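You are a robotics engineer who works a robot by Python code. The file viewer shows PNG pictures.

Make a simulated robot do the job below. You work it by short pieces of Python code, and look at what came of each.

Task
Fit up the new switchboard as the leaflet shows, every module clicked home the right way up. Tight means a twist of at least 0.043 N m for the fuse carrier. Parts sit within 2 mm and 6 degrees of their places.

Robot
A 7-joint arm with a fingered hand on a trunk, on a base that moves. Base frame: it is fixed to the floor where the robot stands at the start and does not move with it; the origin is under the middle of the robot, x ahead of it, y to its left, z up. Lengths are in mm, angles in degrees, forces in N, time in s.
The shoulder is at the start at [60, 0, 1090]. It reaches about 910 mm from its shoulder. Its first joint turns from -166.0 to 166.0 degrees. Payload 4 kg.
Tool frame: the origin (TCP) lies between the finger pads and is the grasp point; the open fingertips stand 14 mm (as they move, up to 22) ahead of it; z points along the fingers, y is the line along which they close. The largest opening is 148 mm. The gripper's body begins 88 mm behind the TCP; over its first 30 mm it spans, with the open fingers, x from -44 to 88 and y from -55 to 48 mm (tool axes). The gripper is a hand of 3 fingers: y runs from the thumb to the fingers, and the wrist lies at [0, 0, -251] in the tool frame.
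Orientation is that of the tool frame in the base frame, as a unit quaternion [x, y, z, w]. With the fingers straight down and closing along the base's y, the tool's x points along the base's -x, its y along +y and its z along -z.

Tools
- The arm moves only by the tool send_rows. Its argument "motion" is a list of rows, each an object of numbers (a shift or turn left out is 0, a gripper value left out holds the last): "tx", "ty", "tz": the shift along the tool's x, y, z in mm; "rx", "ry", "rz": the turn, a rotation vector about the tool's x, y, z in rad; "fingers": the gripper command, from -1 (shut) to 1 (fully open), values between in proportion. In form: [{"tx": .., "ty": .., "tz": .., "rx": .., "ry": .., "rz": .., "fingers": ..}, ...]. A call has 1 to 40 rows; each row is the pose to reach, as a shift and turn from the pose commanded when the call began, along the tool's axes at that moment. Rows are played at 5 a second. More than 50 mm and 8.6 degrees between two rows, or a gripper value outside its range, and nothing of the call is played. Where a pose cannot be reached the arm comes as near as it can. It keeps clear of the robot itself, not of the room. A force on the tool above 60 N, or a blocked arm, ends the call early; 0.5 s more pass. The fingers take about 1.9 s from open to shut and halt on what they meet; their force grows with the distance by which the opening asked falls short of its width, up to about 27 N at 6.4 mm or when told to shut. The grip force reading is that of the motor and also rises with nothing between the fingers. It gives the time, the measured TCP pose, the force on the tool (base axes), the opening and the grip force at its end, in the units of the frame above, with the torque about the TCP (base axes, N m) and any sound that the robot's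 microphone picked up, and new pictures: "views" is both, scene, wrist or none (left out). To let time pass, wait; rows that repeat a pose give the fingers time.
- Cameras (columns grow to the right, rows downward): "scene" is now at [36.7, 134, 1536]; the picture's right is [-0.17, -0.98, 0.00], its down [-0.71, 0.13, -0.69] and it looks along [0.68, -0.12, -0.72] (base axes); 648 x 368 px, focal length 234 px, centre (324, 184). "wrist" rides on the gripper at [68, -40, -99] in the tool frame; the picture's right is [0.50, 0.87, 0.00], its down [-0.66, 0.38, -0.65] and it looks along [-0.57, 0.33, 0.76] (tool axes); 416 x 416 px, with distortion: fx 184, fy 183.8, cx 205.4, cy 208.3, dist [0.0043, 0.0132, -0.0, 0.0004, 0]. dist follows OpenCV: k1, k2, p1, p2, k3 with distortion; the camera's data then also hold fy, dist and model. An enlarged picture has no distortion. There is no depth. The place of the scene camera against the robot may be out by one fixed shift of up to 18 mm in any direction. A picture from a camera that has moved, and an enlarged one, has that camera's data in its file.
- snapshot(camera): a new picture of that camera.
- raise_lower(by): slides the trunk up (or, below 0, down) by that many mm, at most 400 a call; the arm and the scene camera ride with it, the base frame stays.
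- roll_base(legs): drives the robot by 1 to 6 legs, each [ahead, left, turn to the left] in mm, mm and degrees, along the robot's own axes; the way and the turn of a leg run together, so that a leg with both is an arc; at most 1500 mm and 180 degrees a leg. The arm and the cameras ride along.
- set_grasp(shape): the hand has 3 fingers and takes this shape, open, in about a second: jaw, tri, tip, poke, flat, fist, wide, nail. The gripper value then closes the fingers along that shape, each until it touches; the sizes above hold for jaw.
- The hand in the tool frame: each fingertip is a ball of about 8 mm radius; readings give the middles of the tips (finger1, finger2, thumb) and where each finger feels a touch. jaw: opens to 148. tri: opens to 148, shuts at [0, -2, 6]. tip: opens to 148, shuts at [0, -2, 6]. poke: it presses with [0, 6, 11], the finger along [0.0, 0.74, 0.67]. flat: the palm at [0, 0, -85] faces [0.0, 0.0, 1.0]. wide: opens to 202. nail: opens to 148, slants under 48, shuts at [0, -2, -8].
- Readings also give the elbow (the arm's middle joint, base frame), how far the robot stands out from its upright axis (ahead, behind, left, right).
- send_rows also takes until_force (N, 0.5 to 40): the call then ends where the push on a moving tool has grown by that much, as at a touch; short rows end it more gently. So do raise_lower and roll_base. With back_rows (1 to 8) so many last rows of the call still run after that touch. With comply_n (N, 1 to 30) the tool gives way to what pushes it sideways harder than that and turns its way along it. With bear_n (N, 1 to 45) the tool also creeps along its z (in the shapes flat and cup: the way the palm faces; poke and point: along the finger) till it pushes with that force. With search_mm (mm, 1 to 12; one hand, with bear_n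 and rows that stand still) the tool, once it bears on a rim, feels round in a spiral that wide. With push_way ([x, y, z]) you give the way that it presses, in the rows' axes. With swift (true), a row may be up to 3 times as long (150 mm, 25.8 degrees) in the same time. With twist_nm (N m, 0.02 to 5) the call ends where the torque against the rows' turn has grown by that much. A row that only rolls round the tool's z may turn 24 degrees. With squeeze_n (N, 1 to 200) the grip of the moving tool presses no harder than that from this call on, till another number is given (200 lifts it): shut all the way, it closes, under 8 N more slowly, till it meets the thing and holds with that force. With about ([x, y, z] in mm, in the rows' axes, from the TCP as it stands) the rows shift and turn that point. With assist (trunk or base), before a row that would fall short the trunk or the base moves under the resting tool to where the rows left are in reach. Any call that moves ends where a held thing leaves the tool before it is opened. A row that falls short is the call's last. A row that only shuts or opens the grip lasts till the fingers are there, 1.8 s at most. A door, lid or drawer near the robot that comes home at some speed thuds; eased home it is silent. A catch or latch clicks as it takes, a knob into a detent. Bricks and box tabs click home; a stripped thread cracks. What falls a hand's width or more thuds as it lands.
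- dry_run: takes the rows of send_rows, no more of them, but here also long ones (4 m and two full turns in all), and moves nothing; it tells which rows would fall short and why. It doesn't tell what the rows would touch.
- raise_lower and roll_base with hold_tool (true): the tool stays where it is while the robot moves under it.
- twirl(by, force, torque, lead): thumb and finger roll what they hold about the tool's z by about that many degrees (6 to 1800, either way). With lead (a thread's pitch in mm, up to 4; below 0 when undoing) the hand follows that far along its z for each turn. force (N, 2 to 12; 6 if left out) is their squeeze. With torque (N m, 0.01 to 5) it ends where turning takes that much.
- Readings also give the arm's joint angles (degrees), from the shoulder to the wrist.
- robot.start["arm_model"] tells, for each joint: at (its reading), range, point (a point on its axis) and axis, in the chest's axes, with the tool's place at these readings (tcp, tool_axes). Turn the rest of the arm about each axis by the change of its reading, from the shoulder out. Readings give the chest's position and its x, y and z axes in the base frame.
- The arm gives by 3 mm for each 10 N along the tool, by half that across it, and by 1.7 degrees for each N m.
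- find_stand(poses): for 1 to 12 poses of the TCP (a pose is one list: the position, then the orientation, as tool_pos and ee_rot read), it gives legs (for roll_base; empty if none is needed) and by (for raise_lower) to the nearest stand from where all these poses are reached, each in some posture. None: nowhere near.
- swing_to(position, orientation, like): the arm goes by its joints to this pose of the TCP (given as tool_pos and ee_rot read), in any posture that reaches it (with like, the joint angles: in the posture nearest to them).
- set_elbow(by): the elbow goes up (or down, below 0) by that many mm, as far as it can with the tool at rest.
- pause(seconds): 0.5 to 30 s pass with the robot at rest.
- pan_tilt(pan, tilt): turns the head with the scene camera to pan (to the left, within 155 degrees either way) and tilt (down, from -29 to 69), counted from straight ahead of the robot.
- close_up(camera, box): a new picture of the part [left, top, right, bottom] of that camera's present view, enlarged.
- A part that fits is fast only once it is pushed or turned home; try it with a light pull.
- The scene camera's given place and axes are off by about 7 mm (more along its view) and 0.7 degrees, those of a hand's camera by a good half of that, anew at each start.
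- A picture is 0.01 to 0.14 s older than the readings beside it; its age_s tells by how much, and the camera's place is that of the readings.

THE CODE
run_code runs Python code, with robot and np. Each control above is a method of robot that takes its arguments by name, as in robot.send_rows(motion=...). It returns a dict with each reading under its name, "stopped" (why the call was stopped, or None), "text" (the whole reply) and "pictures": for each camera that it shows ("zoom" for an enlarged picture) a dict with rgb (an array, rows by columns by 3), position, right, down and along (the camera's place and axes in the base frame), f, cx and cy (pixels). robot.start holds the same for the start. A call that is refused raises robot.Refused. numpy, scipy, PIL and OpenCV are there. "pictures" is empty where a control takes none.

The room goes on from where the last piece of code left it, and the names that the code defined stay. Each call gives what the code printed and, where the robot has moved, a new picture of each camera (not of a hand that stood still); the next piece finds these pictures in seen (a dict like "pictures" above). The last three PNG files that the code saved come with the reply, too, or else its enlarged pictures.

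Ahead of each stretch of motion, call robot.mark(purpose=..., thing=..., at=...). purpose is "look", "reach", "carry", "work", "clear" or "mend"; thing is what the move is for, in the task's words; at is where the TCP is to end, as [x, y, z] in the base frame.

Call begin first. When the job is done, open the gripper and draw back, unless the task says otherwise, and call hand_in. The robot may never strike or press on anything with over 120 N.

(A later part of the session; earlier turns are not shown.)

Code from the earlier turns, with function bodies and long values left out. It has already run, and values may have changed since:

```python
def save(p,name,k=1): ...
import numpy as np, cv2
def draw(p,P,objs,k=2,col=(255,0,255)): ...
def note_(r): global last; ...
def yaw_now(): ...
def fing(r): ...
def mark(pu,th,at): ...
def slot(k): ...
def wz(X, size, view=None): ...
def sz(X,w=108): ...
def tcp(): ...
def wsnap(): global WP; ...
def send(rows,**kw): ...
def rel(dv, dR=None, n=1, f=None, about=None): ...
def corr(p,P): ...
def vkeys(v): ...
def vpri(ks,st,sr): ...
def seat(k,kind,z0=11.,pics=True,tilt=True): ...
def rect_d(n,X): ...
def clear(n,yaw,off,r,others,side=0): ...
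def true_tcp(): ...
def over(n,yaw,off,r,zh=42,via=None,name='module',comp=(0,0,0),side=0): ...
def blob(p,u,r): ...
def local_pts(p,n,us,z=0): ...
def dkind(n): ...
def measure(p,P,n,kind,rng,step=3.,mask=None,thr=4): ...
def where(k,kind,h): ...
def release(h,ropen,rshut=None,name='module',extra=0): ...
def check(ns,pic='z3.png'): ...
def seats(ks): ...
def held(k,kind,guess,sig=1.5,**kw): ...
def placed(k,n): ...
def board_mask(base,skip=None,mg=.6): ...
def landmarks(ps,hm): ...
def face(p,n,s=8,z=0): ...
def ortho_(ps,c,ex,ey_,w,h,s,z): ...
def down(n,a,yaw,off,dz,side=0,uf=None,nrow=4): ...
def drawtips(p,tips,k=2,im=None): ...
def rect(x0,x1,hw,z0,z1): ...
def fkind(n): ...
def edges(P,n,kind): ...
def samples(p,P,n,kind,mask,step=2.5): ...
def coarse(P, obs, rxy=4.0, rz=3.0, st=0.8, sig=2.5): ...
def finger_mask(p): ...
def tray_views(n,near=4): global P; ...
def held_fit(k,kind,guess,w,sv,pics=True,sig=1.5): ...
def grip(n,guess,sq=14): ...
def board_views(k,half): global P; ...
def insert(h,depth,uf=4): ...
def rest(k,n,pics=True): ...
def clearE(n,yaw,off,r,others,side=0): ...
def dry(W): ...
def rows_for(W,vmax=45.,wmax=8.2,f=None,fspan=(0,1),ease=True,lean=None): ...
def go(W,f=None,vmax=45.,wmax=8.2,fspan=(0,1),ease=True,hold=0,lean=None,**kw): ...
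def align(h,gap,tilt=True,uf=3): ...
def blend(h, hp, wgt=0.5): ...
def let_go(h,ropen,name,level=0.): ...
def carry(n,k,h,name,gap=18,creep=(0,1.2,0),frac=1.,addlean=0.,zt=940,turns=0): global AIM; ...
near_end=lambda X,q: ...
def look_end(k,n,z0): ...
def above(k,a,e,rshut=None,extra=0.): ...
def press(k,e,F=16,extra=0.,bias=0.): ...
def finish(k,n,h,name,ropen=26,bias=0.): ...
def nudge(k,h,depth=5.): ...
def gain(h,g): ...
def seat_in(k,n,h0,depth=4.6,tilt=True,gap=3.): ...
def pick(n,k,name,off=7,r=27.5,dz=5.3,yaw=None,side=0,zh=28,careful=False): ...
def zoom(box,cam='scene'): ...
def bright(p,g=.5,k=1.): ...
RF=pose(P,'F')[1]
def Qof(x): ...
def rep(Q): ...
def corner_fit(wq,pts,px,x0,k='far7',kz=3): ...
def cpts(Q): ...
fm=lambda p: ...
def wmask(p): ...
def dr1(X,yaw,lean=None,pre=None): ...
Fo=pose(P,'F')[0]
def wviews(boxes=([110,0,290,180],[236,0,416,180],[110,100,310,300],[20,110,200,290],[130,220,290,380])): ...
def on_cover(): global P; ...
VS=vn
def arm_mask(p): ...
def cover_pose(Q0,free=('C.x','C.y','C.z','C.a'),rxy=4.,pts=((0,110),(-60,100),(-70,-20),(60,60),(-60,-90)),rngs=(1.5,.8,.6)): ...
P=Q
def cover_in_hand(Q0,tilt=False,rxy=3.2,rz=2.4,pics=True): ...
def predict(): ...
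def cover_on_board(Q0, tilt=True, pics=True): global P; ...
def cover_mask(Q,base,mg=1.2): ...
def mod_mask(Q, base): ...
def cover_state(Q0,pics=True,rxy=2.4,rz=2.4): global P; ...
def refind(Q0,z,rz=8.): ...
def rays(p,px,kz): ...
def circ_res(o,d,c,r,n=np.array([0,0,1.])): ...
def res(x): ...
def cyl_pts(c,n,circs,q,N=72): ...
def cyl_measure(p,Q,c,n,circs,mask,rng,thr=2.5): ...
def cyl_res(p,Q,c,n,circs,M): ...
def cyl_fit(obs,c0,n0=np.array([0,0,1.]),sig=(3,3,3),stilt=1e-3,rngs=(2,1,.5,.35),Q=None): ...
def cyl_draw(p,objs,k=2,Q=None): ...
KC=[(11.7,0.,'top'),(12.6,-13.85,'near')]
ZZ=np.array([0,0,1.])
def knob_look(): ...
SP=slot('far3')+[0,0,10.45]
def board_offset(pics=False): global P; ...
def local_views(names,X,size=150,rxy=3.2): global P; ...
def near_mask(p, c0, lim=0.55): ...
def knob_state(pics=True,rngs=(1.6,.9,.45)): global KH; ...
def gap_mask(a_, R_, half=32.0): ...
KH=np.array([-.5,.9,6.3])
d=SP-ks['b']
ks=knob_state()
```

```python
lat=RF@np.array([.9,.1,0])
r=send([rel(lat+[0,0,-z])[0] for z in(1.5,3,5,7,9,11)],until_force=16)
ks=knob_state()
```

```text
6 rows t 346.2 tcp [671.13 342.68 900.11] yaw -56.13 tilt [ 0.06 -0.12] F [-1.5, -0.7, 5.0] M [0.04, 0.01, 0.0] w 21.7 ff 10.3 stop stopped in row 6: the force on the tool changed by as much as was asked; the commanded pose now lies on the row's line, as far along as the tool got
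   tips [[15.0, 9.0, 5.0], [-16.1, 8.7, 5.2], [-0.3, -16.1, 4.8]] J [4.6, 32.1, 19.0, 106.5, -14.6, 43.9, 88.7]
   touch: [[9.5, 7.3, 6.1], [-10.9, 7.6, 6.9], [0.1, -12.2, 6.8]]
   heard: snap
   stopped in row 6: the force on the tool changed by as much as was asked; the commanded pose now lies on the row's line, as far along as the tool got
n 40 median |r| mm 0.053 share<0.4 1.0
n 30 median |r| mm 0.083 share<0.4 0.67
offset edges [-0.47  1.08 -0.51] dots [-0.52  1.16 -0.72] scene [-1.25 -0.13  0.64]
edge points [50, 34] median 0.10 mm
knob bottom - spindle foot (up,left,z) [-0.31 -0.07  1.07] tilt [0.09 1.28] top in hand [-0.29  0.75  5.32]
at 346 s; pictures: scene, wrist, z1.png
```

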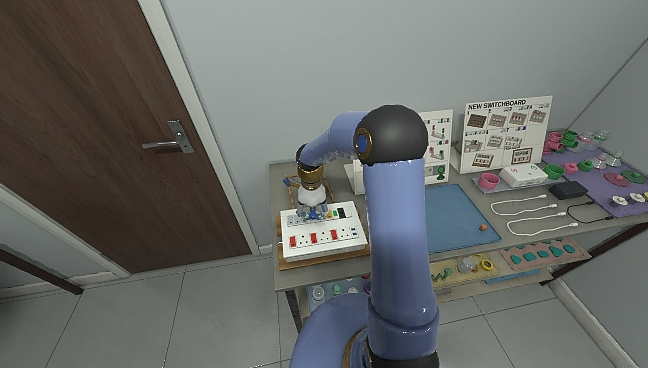

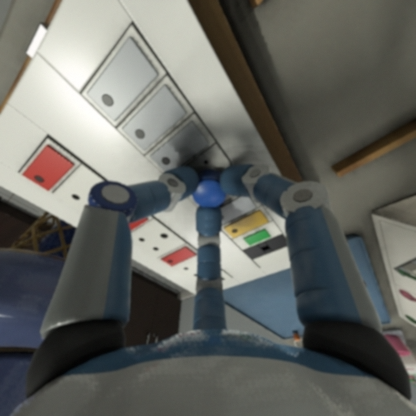

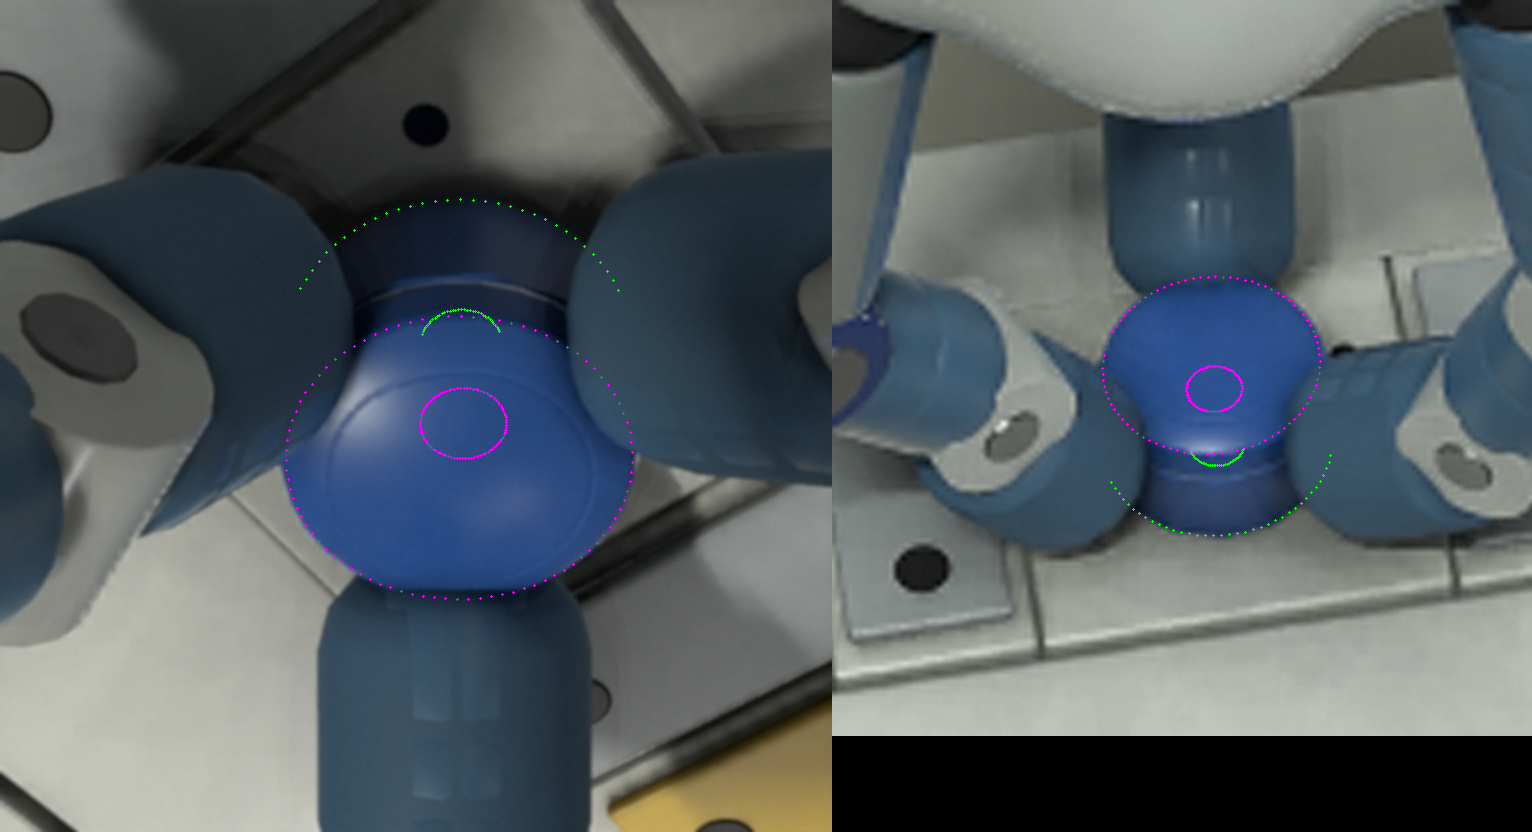

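```python
fu=np.array([660.05,-266.8,846.8]);FC=[(7.5,0.,'top'),(7.78,-12.3,'near')]
mark('clear','dimmer knob',tcp()[0]+[0,0,25])
r=send([{'fingers':fing(24.5)}])
mark('reach','fuse carrier',fu+[0,0,4.5])
p0=tcp()[0];y0=yaw_now();T=fu+[0,0,36];u=T-p0;u[2]=0;u/=np.linalg.norm(u)
r=go([[p0[0],p0[1],p0[2]+22,y0],[*(p0+u*45)[:2],934,y0],[*(T-u*50)[:2],905,-60],[*T,-60]],f=fing(60),fspan=(.25,1))
r=robot.set_grasp(shape='tip');note_(r);wsnap();print(r['text'][:420])
def fuse_look(c0,sig=(3,3,.8)):
    w=wz(c0-[0,0,5],56);w['tcp']=tcp();w['tips']=last['fingertips']
    c,n=cyl_fit([(w,FC,finger_mask(w))],c0,sig=sig,rngs=(3,1.5,.8,.4))
    print('fuse top in hand',tcp()[1].T@(c-tcp()[0]),'vs model',c-c0)
    save(np.hstack([cyl_draw(w,[(c,n,FC)]),cyl_draw(wz(c0,200),[(c,n,FC)])]),'z1.png');return c
c=fuse_look(fu)
p=sz(Fo+[0,0,12],100);p['view']=VS;save(p,'z3.png',2)
```

```text
1 rows t 348.7 tcp [672.44 341.61 899.54] yaw -56.02 tilt [ 0.05 -0.06] F [-0.9, -0.2, -0.6] M [-0.03, -0.01, 0.07] w 33.4 ff 0.1 stop None
   tips [[21.6, 11.7, 6.4], [-20.4, 12.2, 6.1], [0.0, -23.9, 5.1]] J [4.7, 32.0, 18.9, 106.7, -14.6, 43.7, 88.7]
   mean force: [-0.18, -0.11, 0.59]
16 rows t 352.5 tcp [ 655.21 -267.39  876.49] yaw -59.90 tilt [0.16 0.17] F [-0.2, -0.2, 0.1] M [0.02, 0.0, 0.01] w 100.8 ff 0.0 stop None
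   tips [[52.1, 29.7, 6.3], [-50.5, 29.8, 6.3], [-0.5, -60.5, 5.7]] J [63.8, 57.5, 10.6, 60.5, -9.9, 62.8, 16.8]
t: 353.4
tool_pos: [654.3, -267.0, 876.4]
ee_rot: [0.966, 0.26, 0.001, 0.0]
contact_force: [0.5, -0.9, -0.3]
moment: [0.02, -0.03, 0.01]
grip_width: 142.7
finger_force: 0.0
shape: tip
fingertips: [[69.9, 41.0, 6.1], [-70.7, 40.9, 5.6], [-0.4, -81.5, 6.2]]
joint angles: [63.8, 57.4, 10.6, 60.7, -10.0, 62.6, 16.9]
elbow: [434.1, -56.6, 1242.7]
trunk travel left (down, up): [-527.0, 63.0]
robot x, y, heading: [191.8, 17
edge points [89] median 0.08 mm
fuse top in hand [ 3.07  3.14 30.16] vs model [-0.27 -1.65 -0.28]
at 353 s; pictures: scene, wrist, z1.png, z3.png
```

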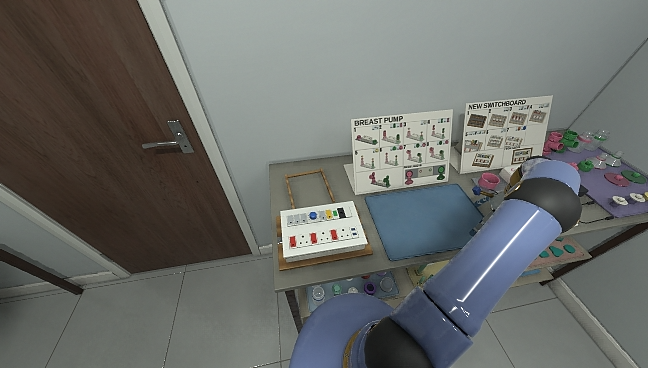

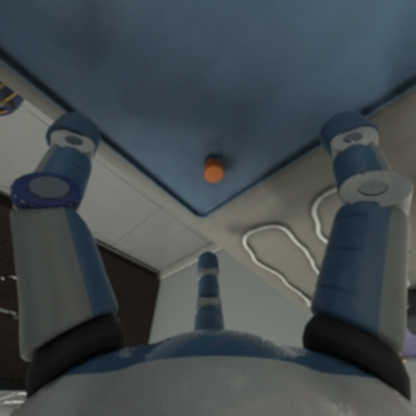

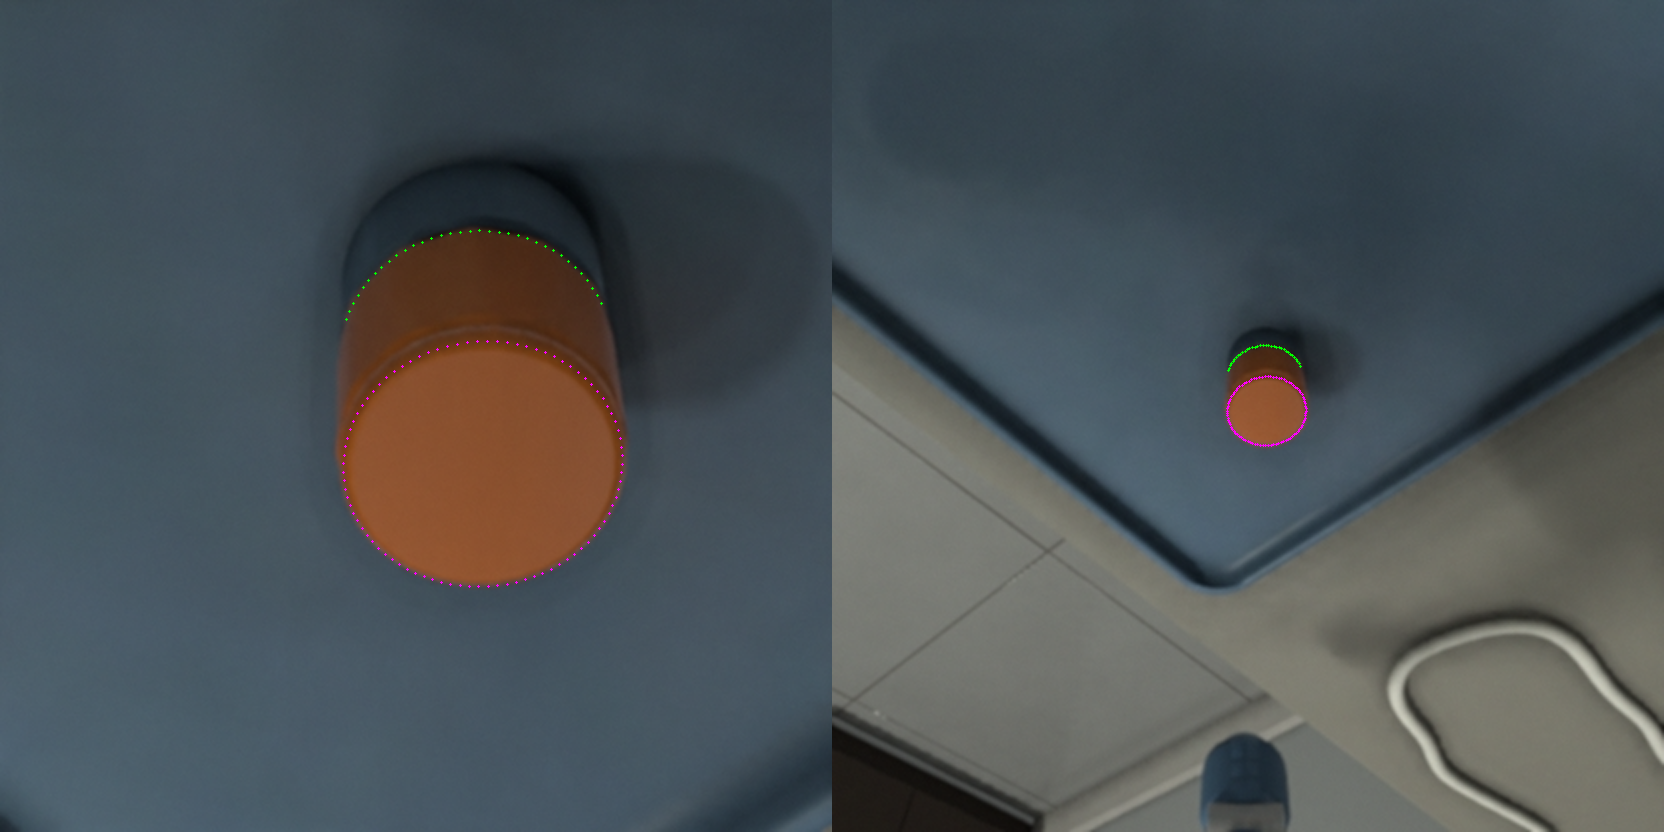

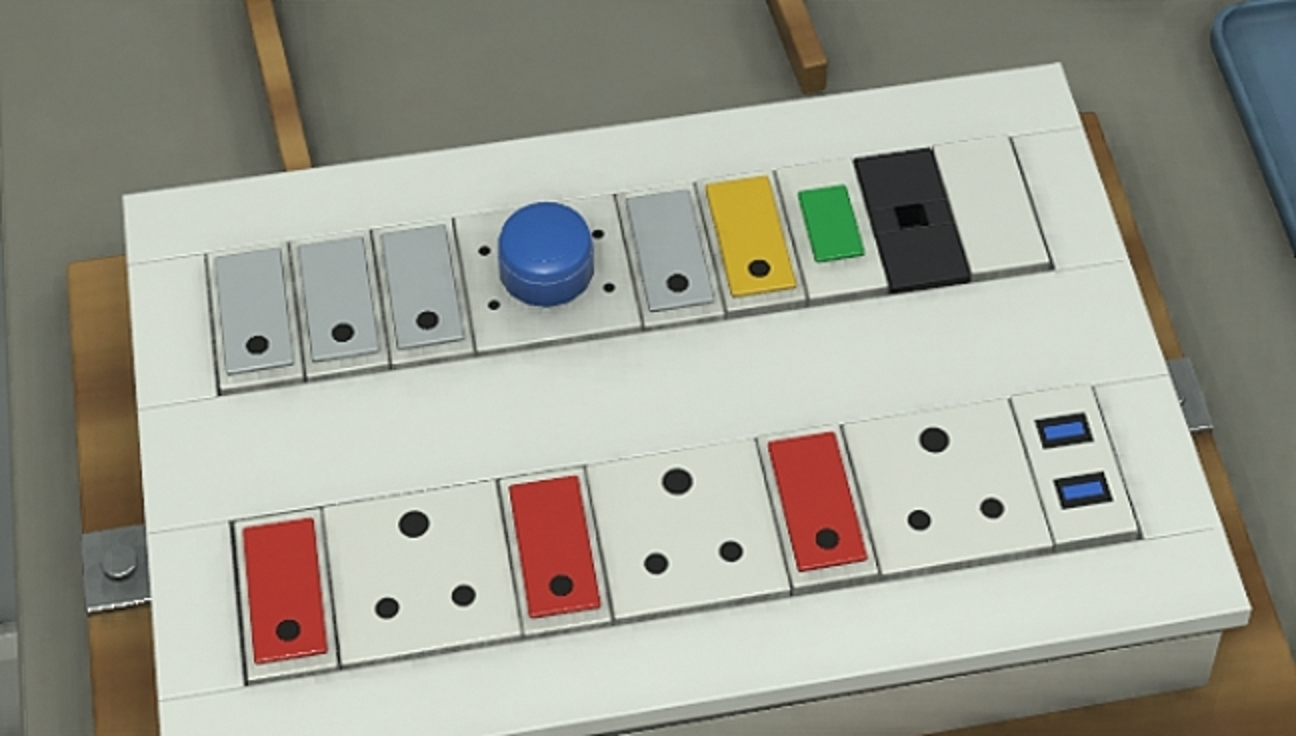

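```python
d=c+[0,0,4.0]-tcp()[0];d[:2]*=.9
vs_=[.08,.2,.35,.52,.7,.85,.95,1.];f1=fing(21)
rows=[rel([d[0]*min(1,v*2.5),d[1]*min(1,v*2.5),d[2]*v],f=1+(f1-1)*min(1,(i+1)/7))[0] for i,v in enumerate(vs_)]
r=send(rows,until_force=2.5);c=fuse_look(c)
```

```text
8 rows t 355.5 tcp [ 663.42 -269.42  853.76] yaw -59.88 tilt [ 0.09 -0.01] F [0.2, 0.1, 0.1] M [0.0, -0.03, -0.01] w 33.0 ff 4.1 stop None
   tips [[20.7, 10.5, 6.0], [-19.8, 10.9, 6.8], [0.4, -27.9, 6.3]] J [63.0, 60.6, 10.2, 58.4, -10.0, 61.7, 17.1]
edge points [99] median 0.11 mm
fuse top in hand [-2.58 -1.79  7.89] vs model [ 0.52 -0.71 -0.65]
at 356 s; pictures: scene, wrist, z1.png
```

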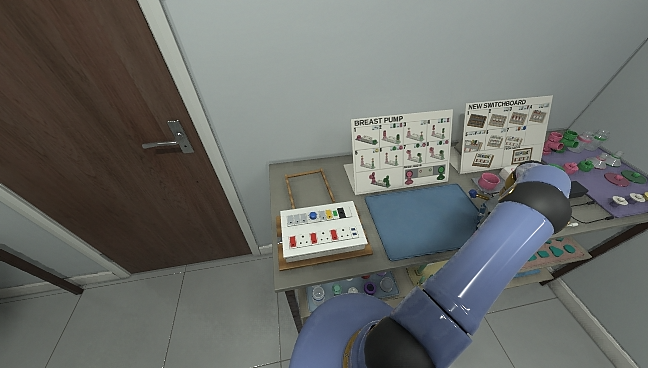

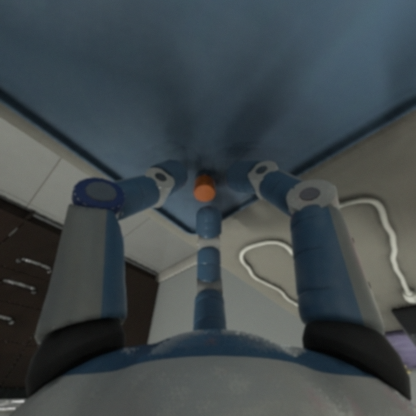

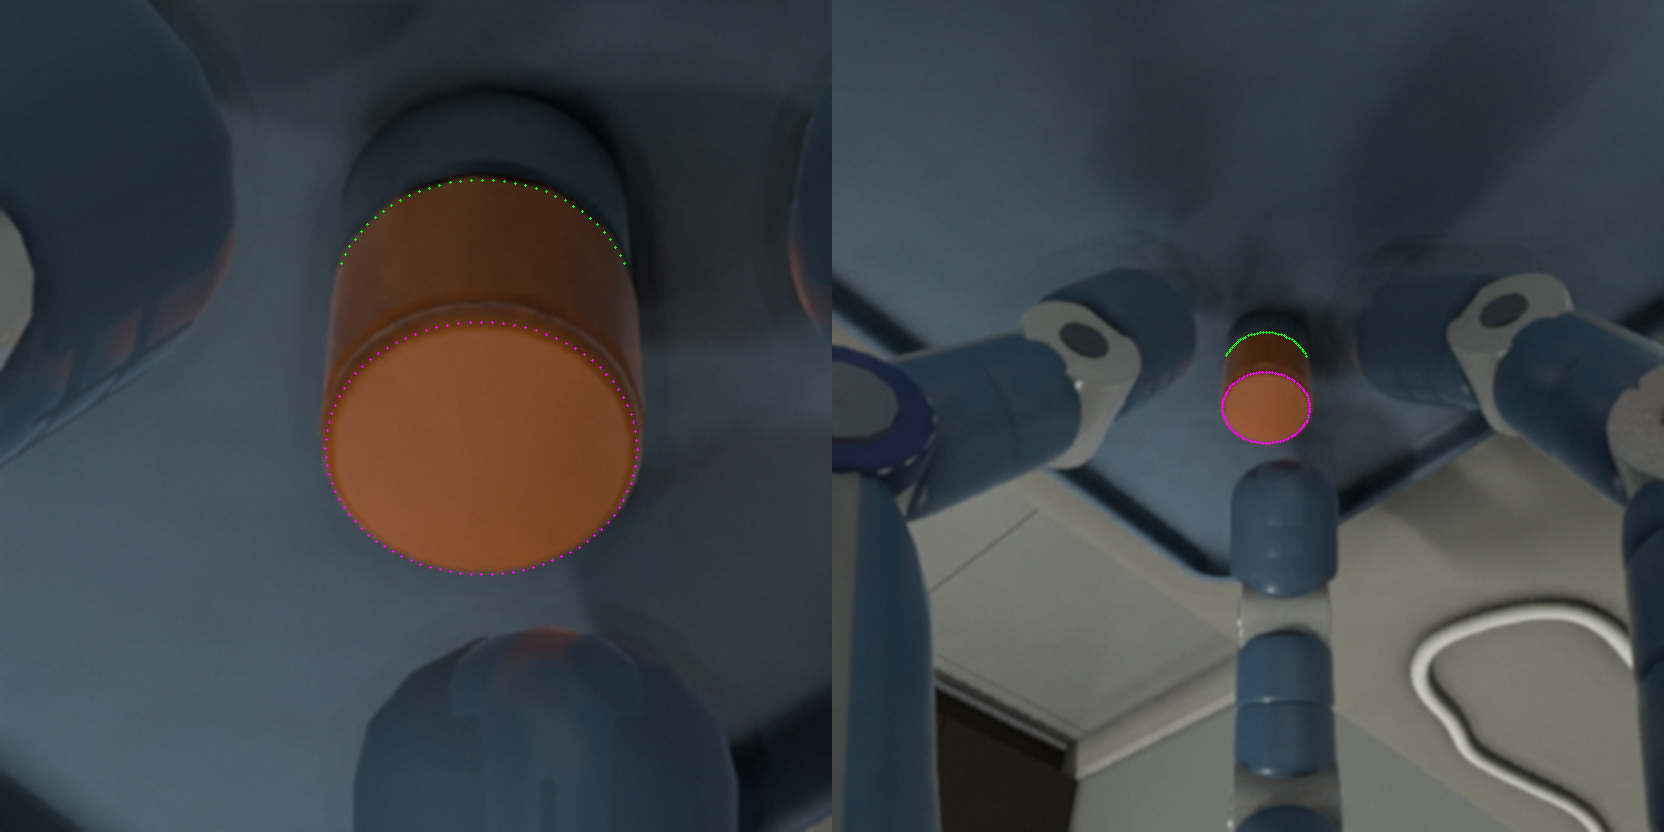

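```python
R_=tcp()[1];d=R_@(R_.T@(c-tcp()[0])-np.array([0,-2.,4.]))*[.75,.75,.85]
r=send(rel(d,None,2),until_force=2.5);c=fuse_look(c)
```

```text
2 rows t 356.4 tcp [ 661.41 -268.21  849.82] yaw -60.01 tilt [0.06 0.11] F [0.1, 0.3, 0.2] M [0.0, 0.01, 0.0] w 25.5 ff 0.1 stop None
   tips [[17.4, 10.0, 4.5], [-17.1, 10.1, 5.8], [0.6, -21.8, 6.4]] J [63.1, 60.8, 10.1, 58.6, -10.0, 61.3, 17.1]
edge points [98] median 0.12 mm
fuse top in hand [-1.73 -1.29  4.66] vs model [-1.03  1.22 -0.7 ]
at 356 s; pictures: scene, wrist, z1.png
```

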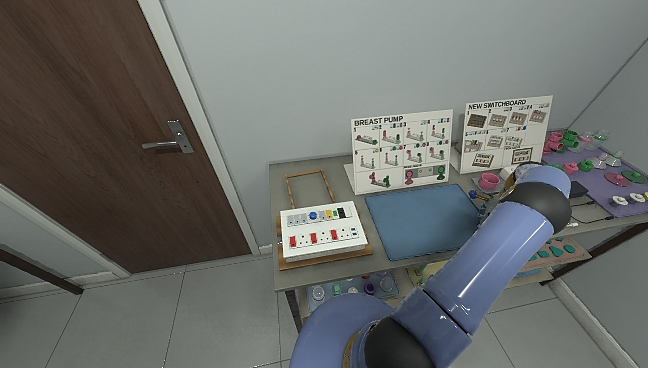

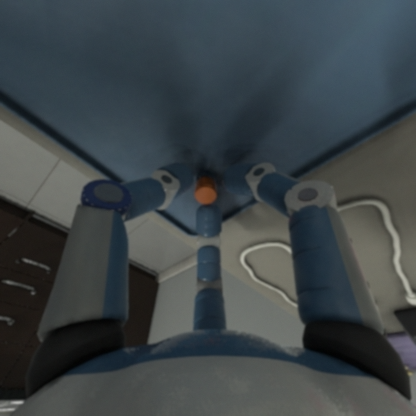

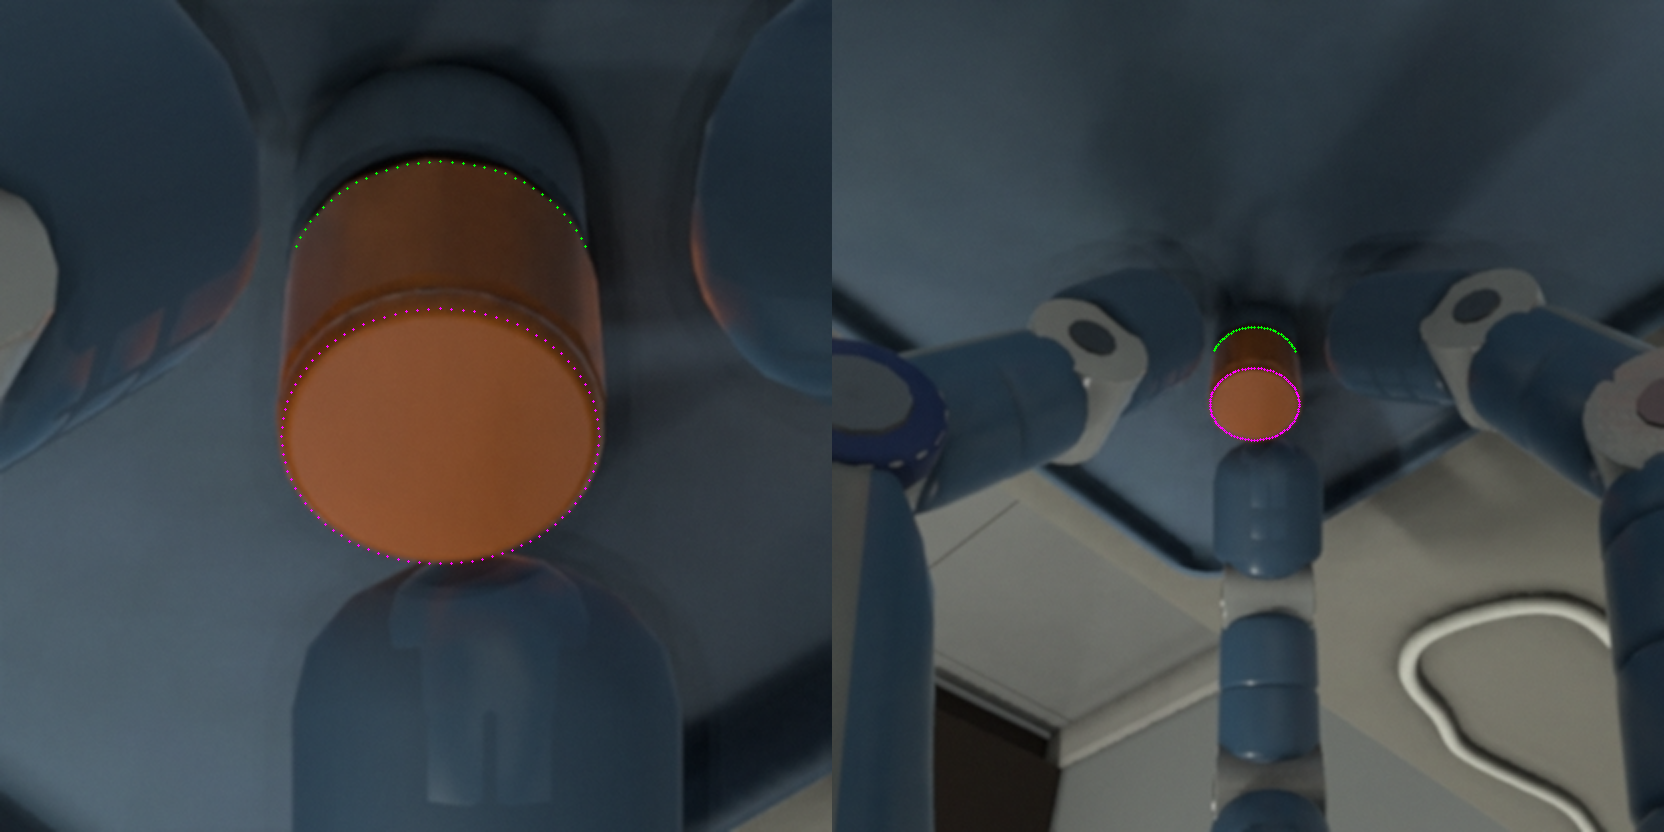

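```python
rows=[{'tx':-1.1,'ty':-1.1,'tz':.3,'fingers':fing(19)},{'tx':-1.1,'ty':-1.1,'tz':.3,'fingers':-1}]
r=send(rows,squeeze_n=8);c=fuse_look(np.r_[c[:2],846.],sig=(3,3,.8))
```

```text
2 rows t 357.7 tcp [ 660.22 -269.72  850.43] yaw -60.00 tilt [ 0.12 -0.01] F [-0.6, 0.8, -0.7] M [0.03, 0.0, 0.0] w 10.7 ff 7.9 stop None
   tips [[10.8, 6.4, 6.3], [-10.9, 6.8, 5.9], [0.7, -13.1, 5.9]] J [63.3, 60.5, 10.1, 59.2, -10.0, 61.0, 17.0]
   touch: [[7.3, 4.6, 7.6], [-5.9, 4.3, 4.8], [-0.4, -7.3, 6.4]]
edge points [26] median 0.09 mm
fuse top in hand [0.44 0.5  4.84] vs model [ 1.59 -2.   -0.41]
at 358 s; pictures: scene, wrist, z1.png
```

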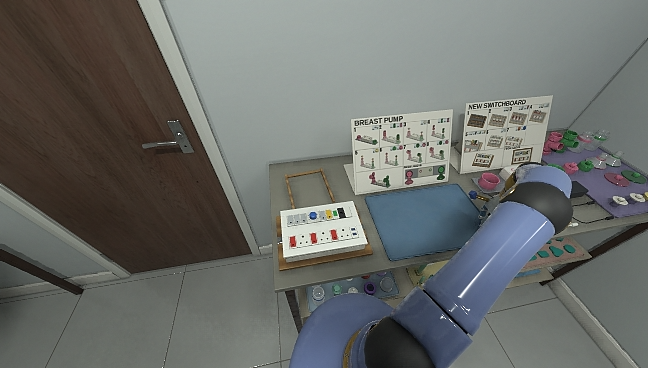

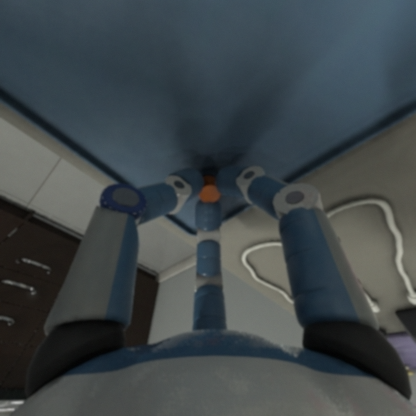

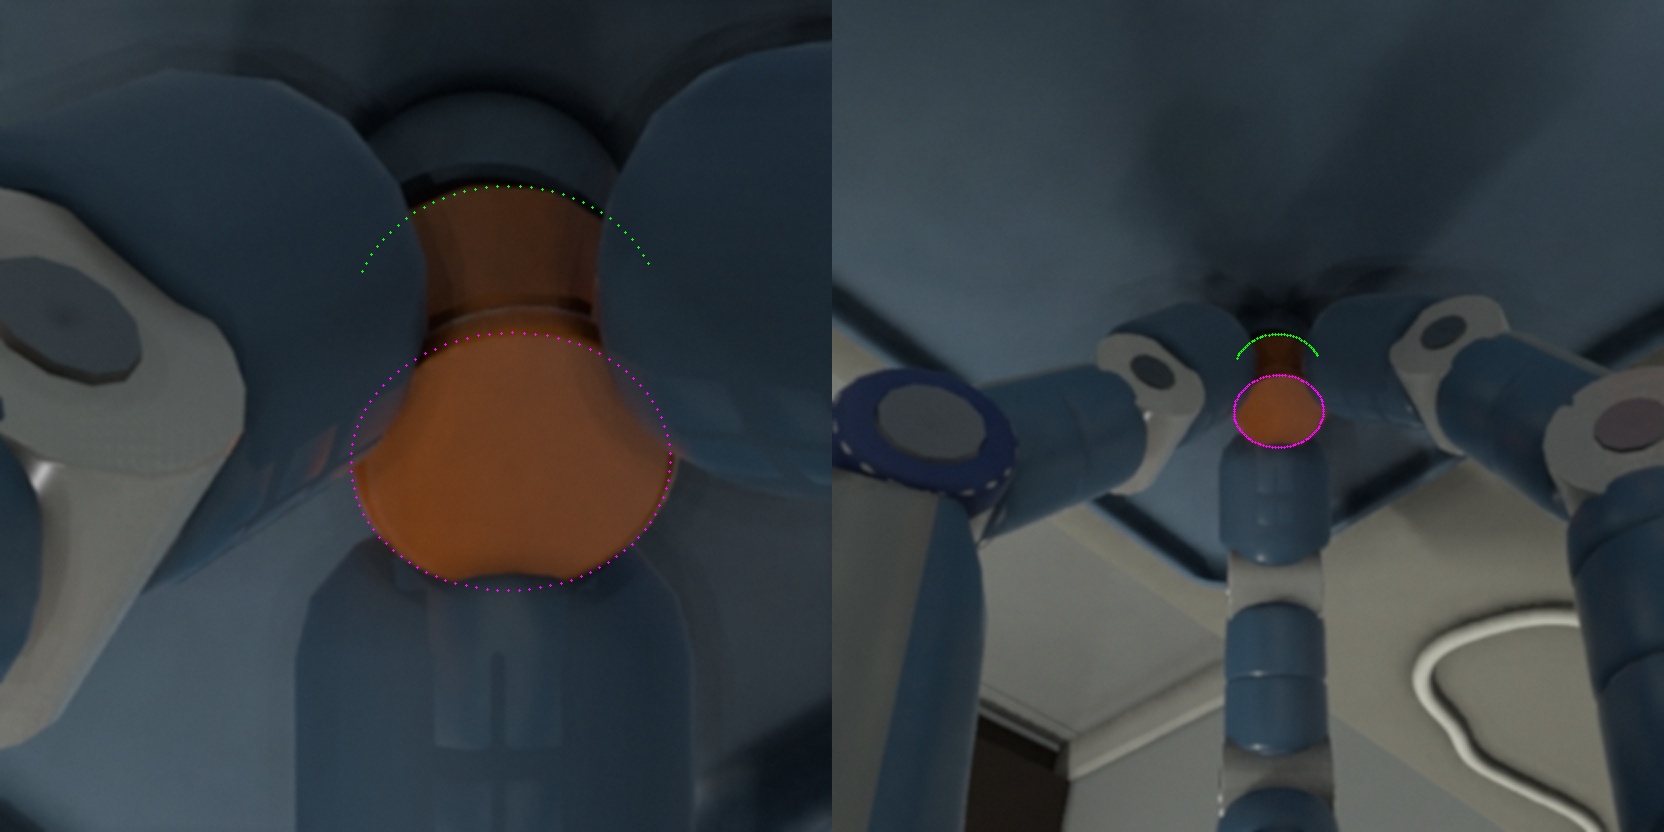

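```python
HP=slot('far7')+[0,0,10.45]
mark('carry','fuse carrier',HP+[0,0,20])
FH=tcp()[1].T@(c-tcp()[0])
r=send([rel([0,0,z])[0] for z in(3,8,14,20)])
c=fuse_look(tcp()[0]+tcp()[1]@FH)
w=wz(c-[0,0,12],56);save(bright(w,.6,1.4),'z2.png',2);FW=w
```

```text
4 rows t 359.0 tcp [ 658.79 -267.62  870.44] yaw -59.92 tilt [ 0.11 -0.09] F [0.7, -0.2, 0.2] M [0.0, -0.02, -0.01] w 10.7 ff 7.5 stop None
   tips [[10.8, 6.4, 6.3], [-12.0, 5.5, 6.1], [-0.4, -12.5, 5.7]] J [63.3, 58.6, 10.2, 59.4, -9.7, 62.6, 16.8]
   touch: [[7.0, 4.6, 5.8], [-6.0, 4.7, 5.3], [0.3, -7.0, 6.0]]
edge points [26] median 0.12 mm
fuse top in hand [0.01 1.18 5.02] vs model [-0.03 -0.81 -0.18]
at 359 s; pictures: scene, wrist, z1.png, z2.png
```

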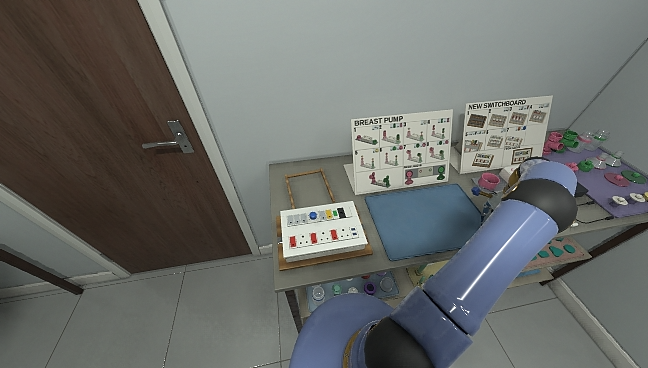

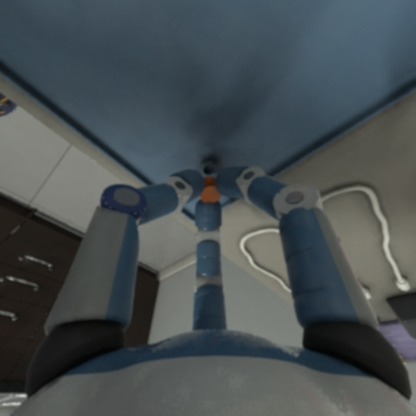

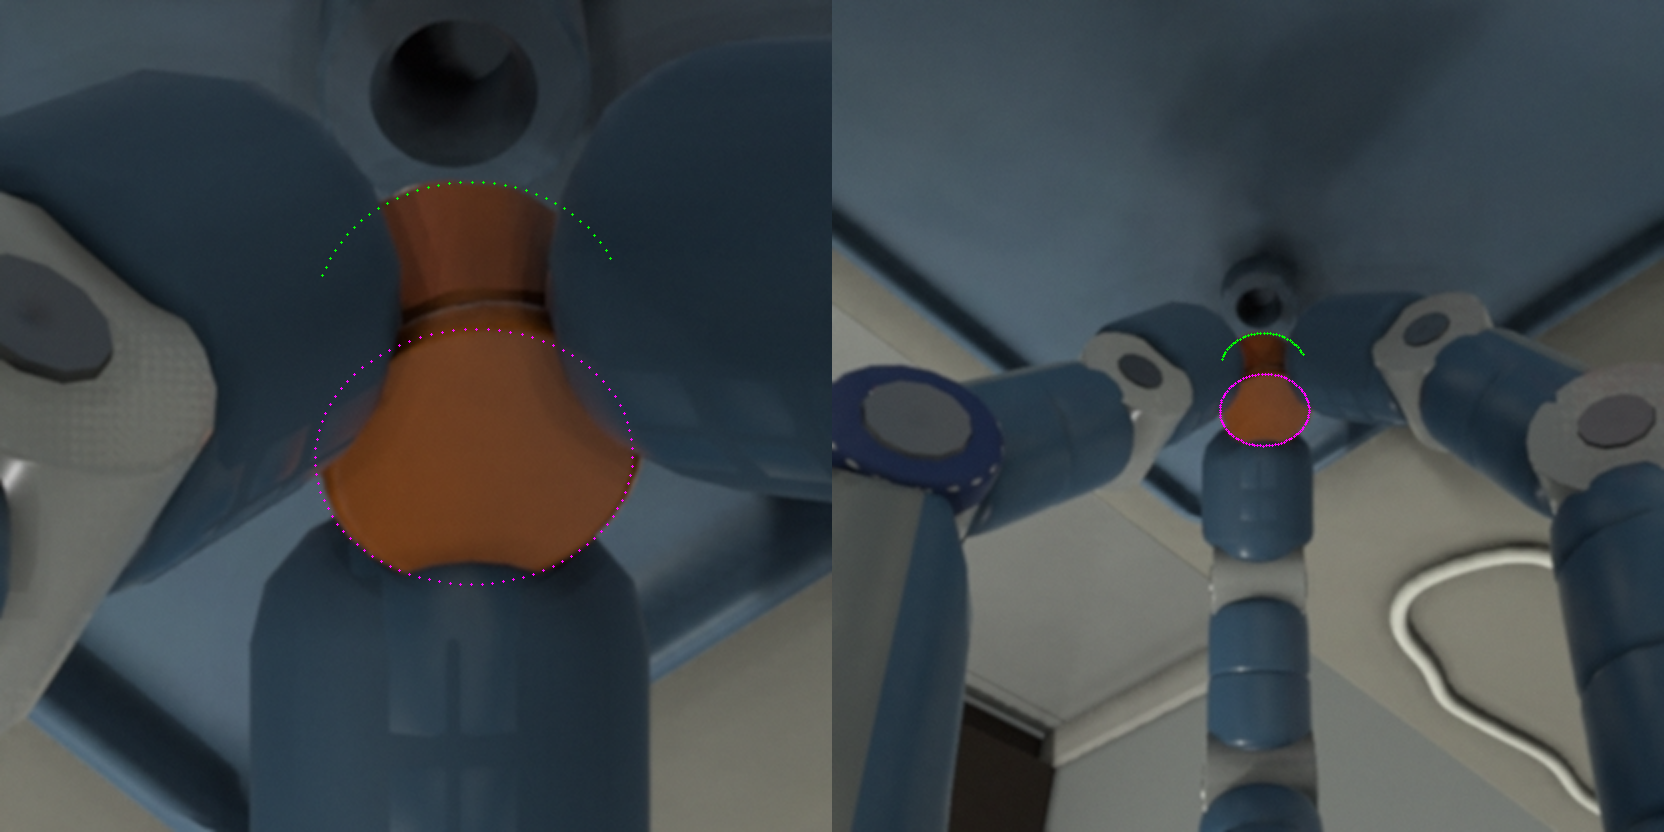

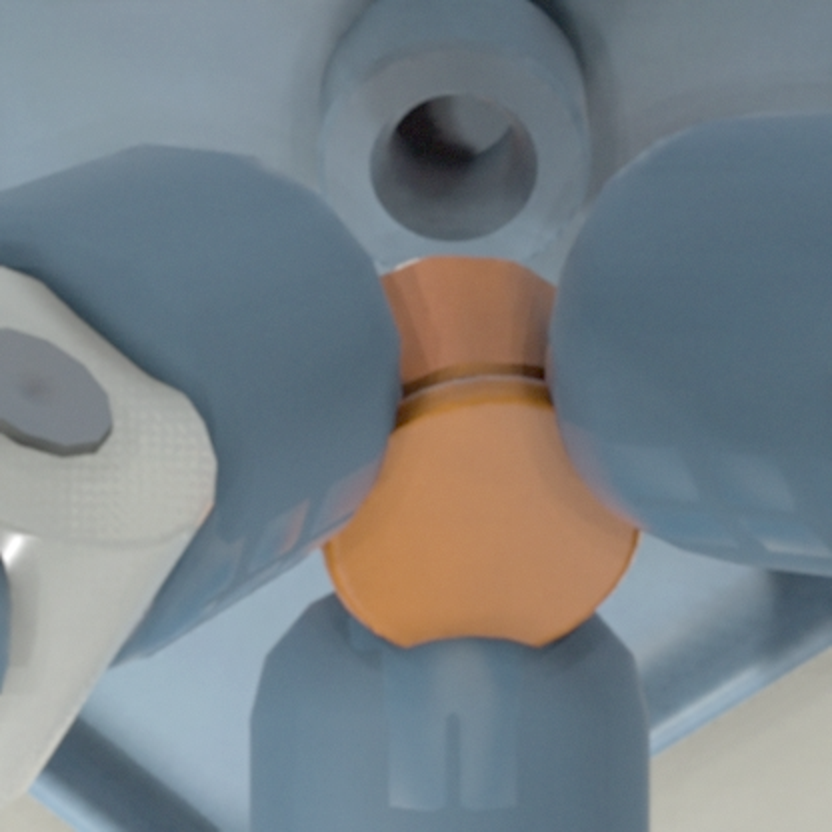

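```python
FH=tcp()[1].T@(c-tcp()[0])
p0=tcp()[0];y0=yaw_now();T=HP+[0,0,4.8+12.3+26];u=T-p0;u[2]=0;u/=np.linalg.norm(u);yk=-66.
r=go([[*(p0+u*25)[:2],p0[2]+22,y0],[*(p0+u*130)[:2],925,y0-1],[*(T-u*40)[:2],929,yk],[*T,yk]])
HALF=(8,-8,8)
w,s_,off=local_views(['yel','g1','dim'],HP+[0,0,5])
a_=tcp()[0]+off;R_=tcp()[1];c0=a_+R_@FH
wk=wz(c0-[0,0,18],70);wk.update(view=w['view'],tcp=tcp(),tips=last['fingertips'])
sk=sz(c0-[0,0,18],26);sk.update(view=s_['view'],tcp=tcp(),tips=last['fingertips'])
save(draw(bright(wk,.6,1.4),P,[('pblk',1),('pblk',fkind('blk')),('pgrn',1),('pgrn',fkind('grn'))],k=3),'z1.png');save(draw(bright(sk,.7,1.2),P,[('pblk',1),('pblk',fkind('blk')),('pgrn',fkind('grn'))]),'z2.png')
```

```text
13 rows t 362.0 tcp [693.59 242.77 919.64] yaw -65.86 tilt [-0.38 -0.12] F [-0.3, -0.4, 0.4] M [0.0, 0.0, -0.02] w 10.8 ff 7.6 stop None
   tips [[10.8, 6.4, 6.3], [-11.5, 6.7, 6.3], [0.0, -11.5, 5.3]] J [15.6, 29.0, 16.1, 106.4, -10.8, 46.5, 82.3]
   touch: [[7.3, 4.8, 5.8], [-5.9, 4.8, 5.9], [0.2, -6.1, 5.0]]
n 20 median |r| mm 0.007 share<0.4 1.0
n 20 median |r| mm 0.058 share<0.4 0.75
offset edges [-1.3   0.88  1.49] dots [-1.28  0.96  1.47] scene [-1.38 -0.22  0.63]
at 362 s; pictures: scene, wrist, z1.png, z2.png
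```

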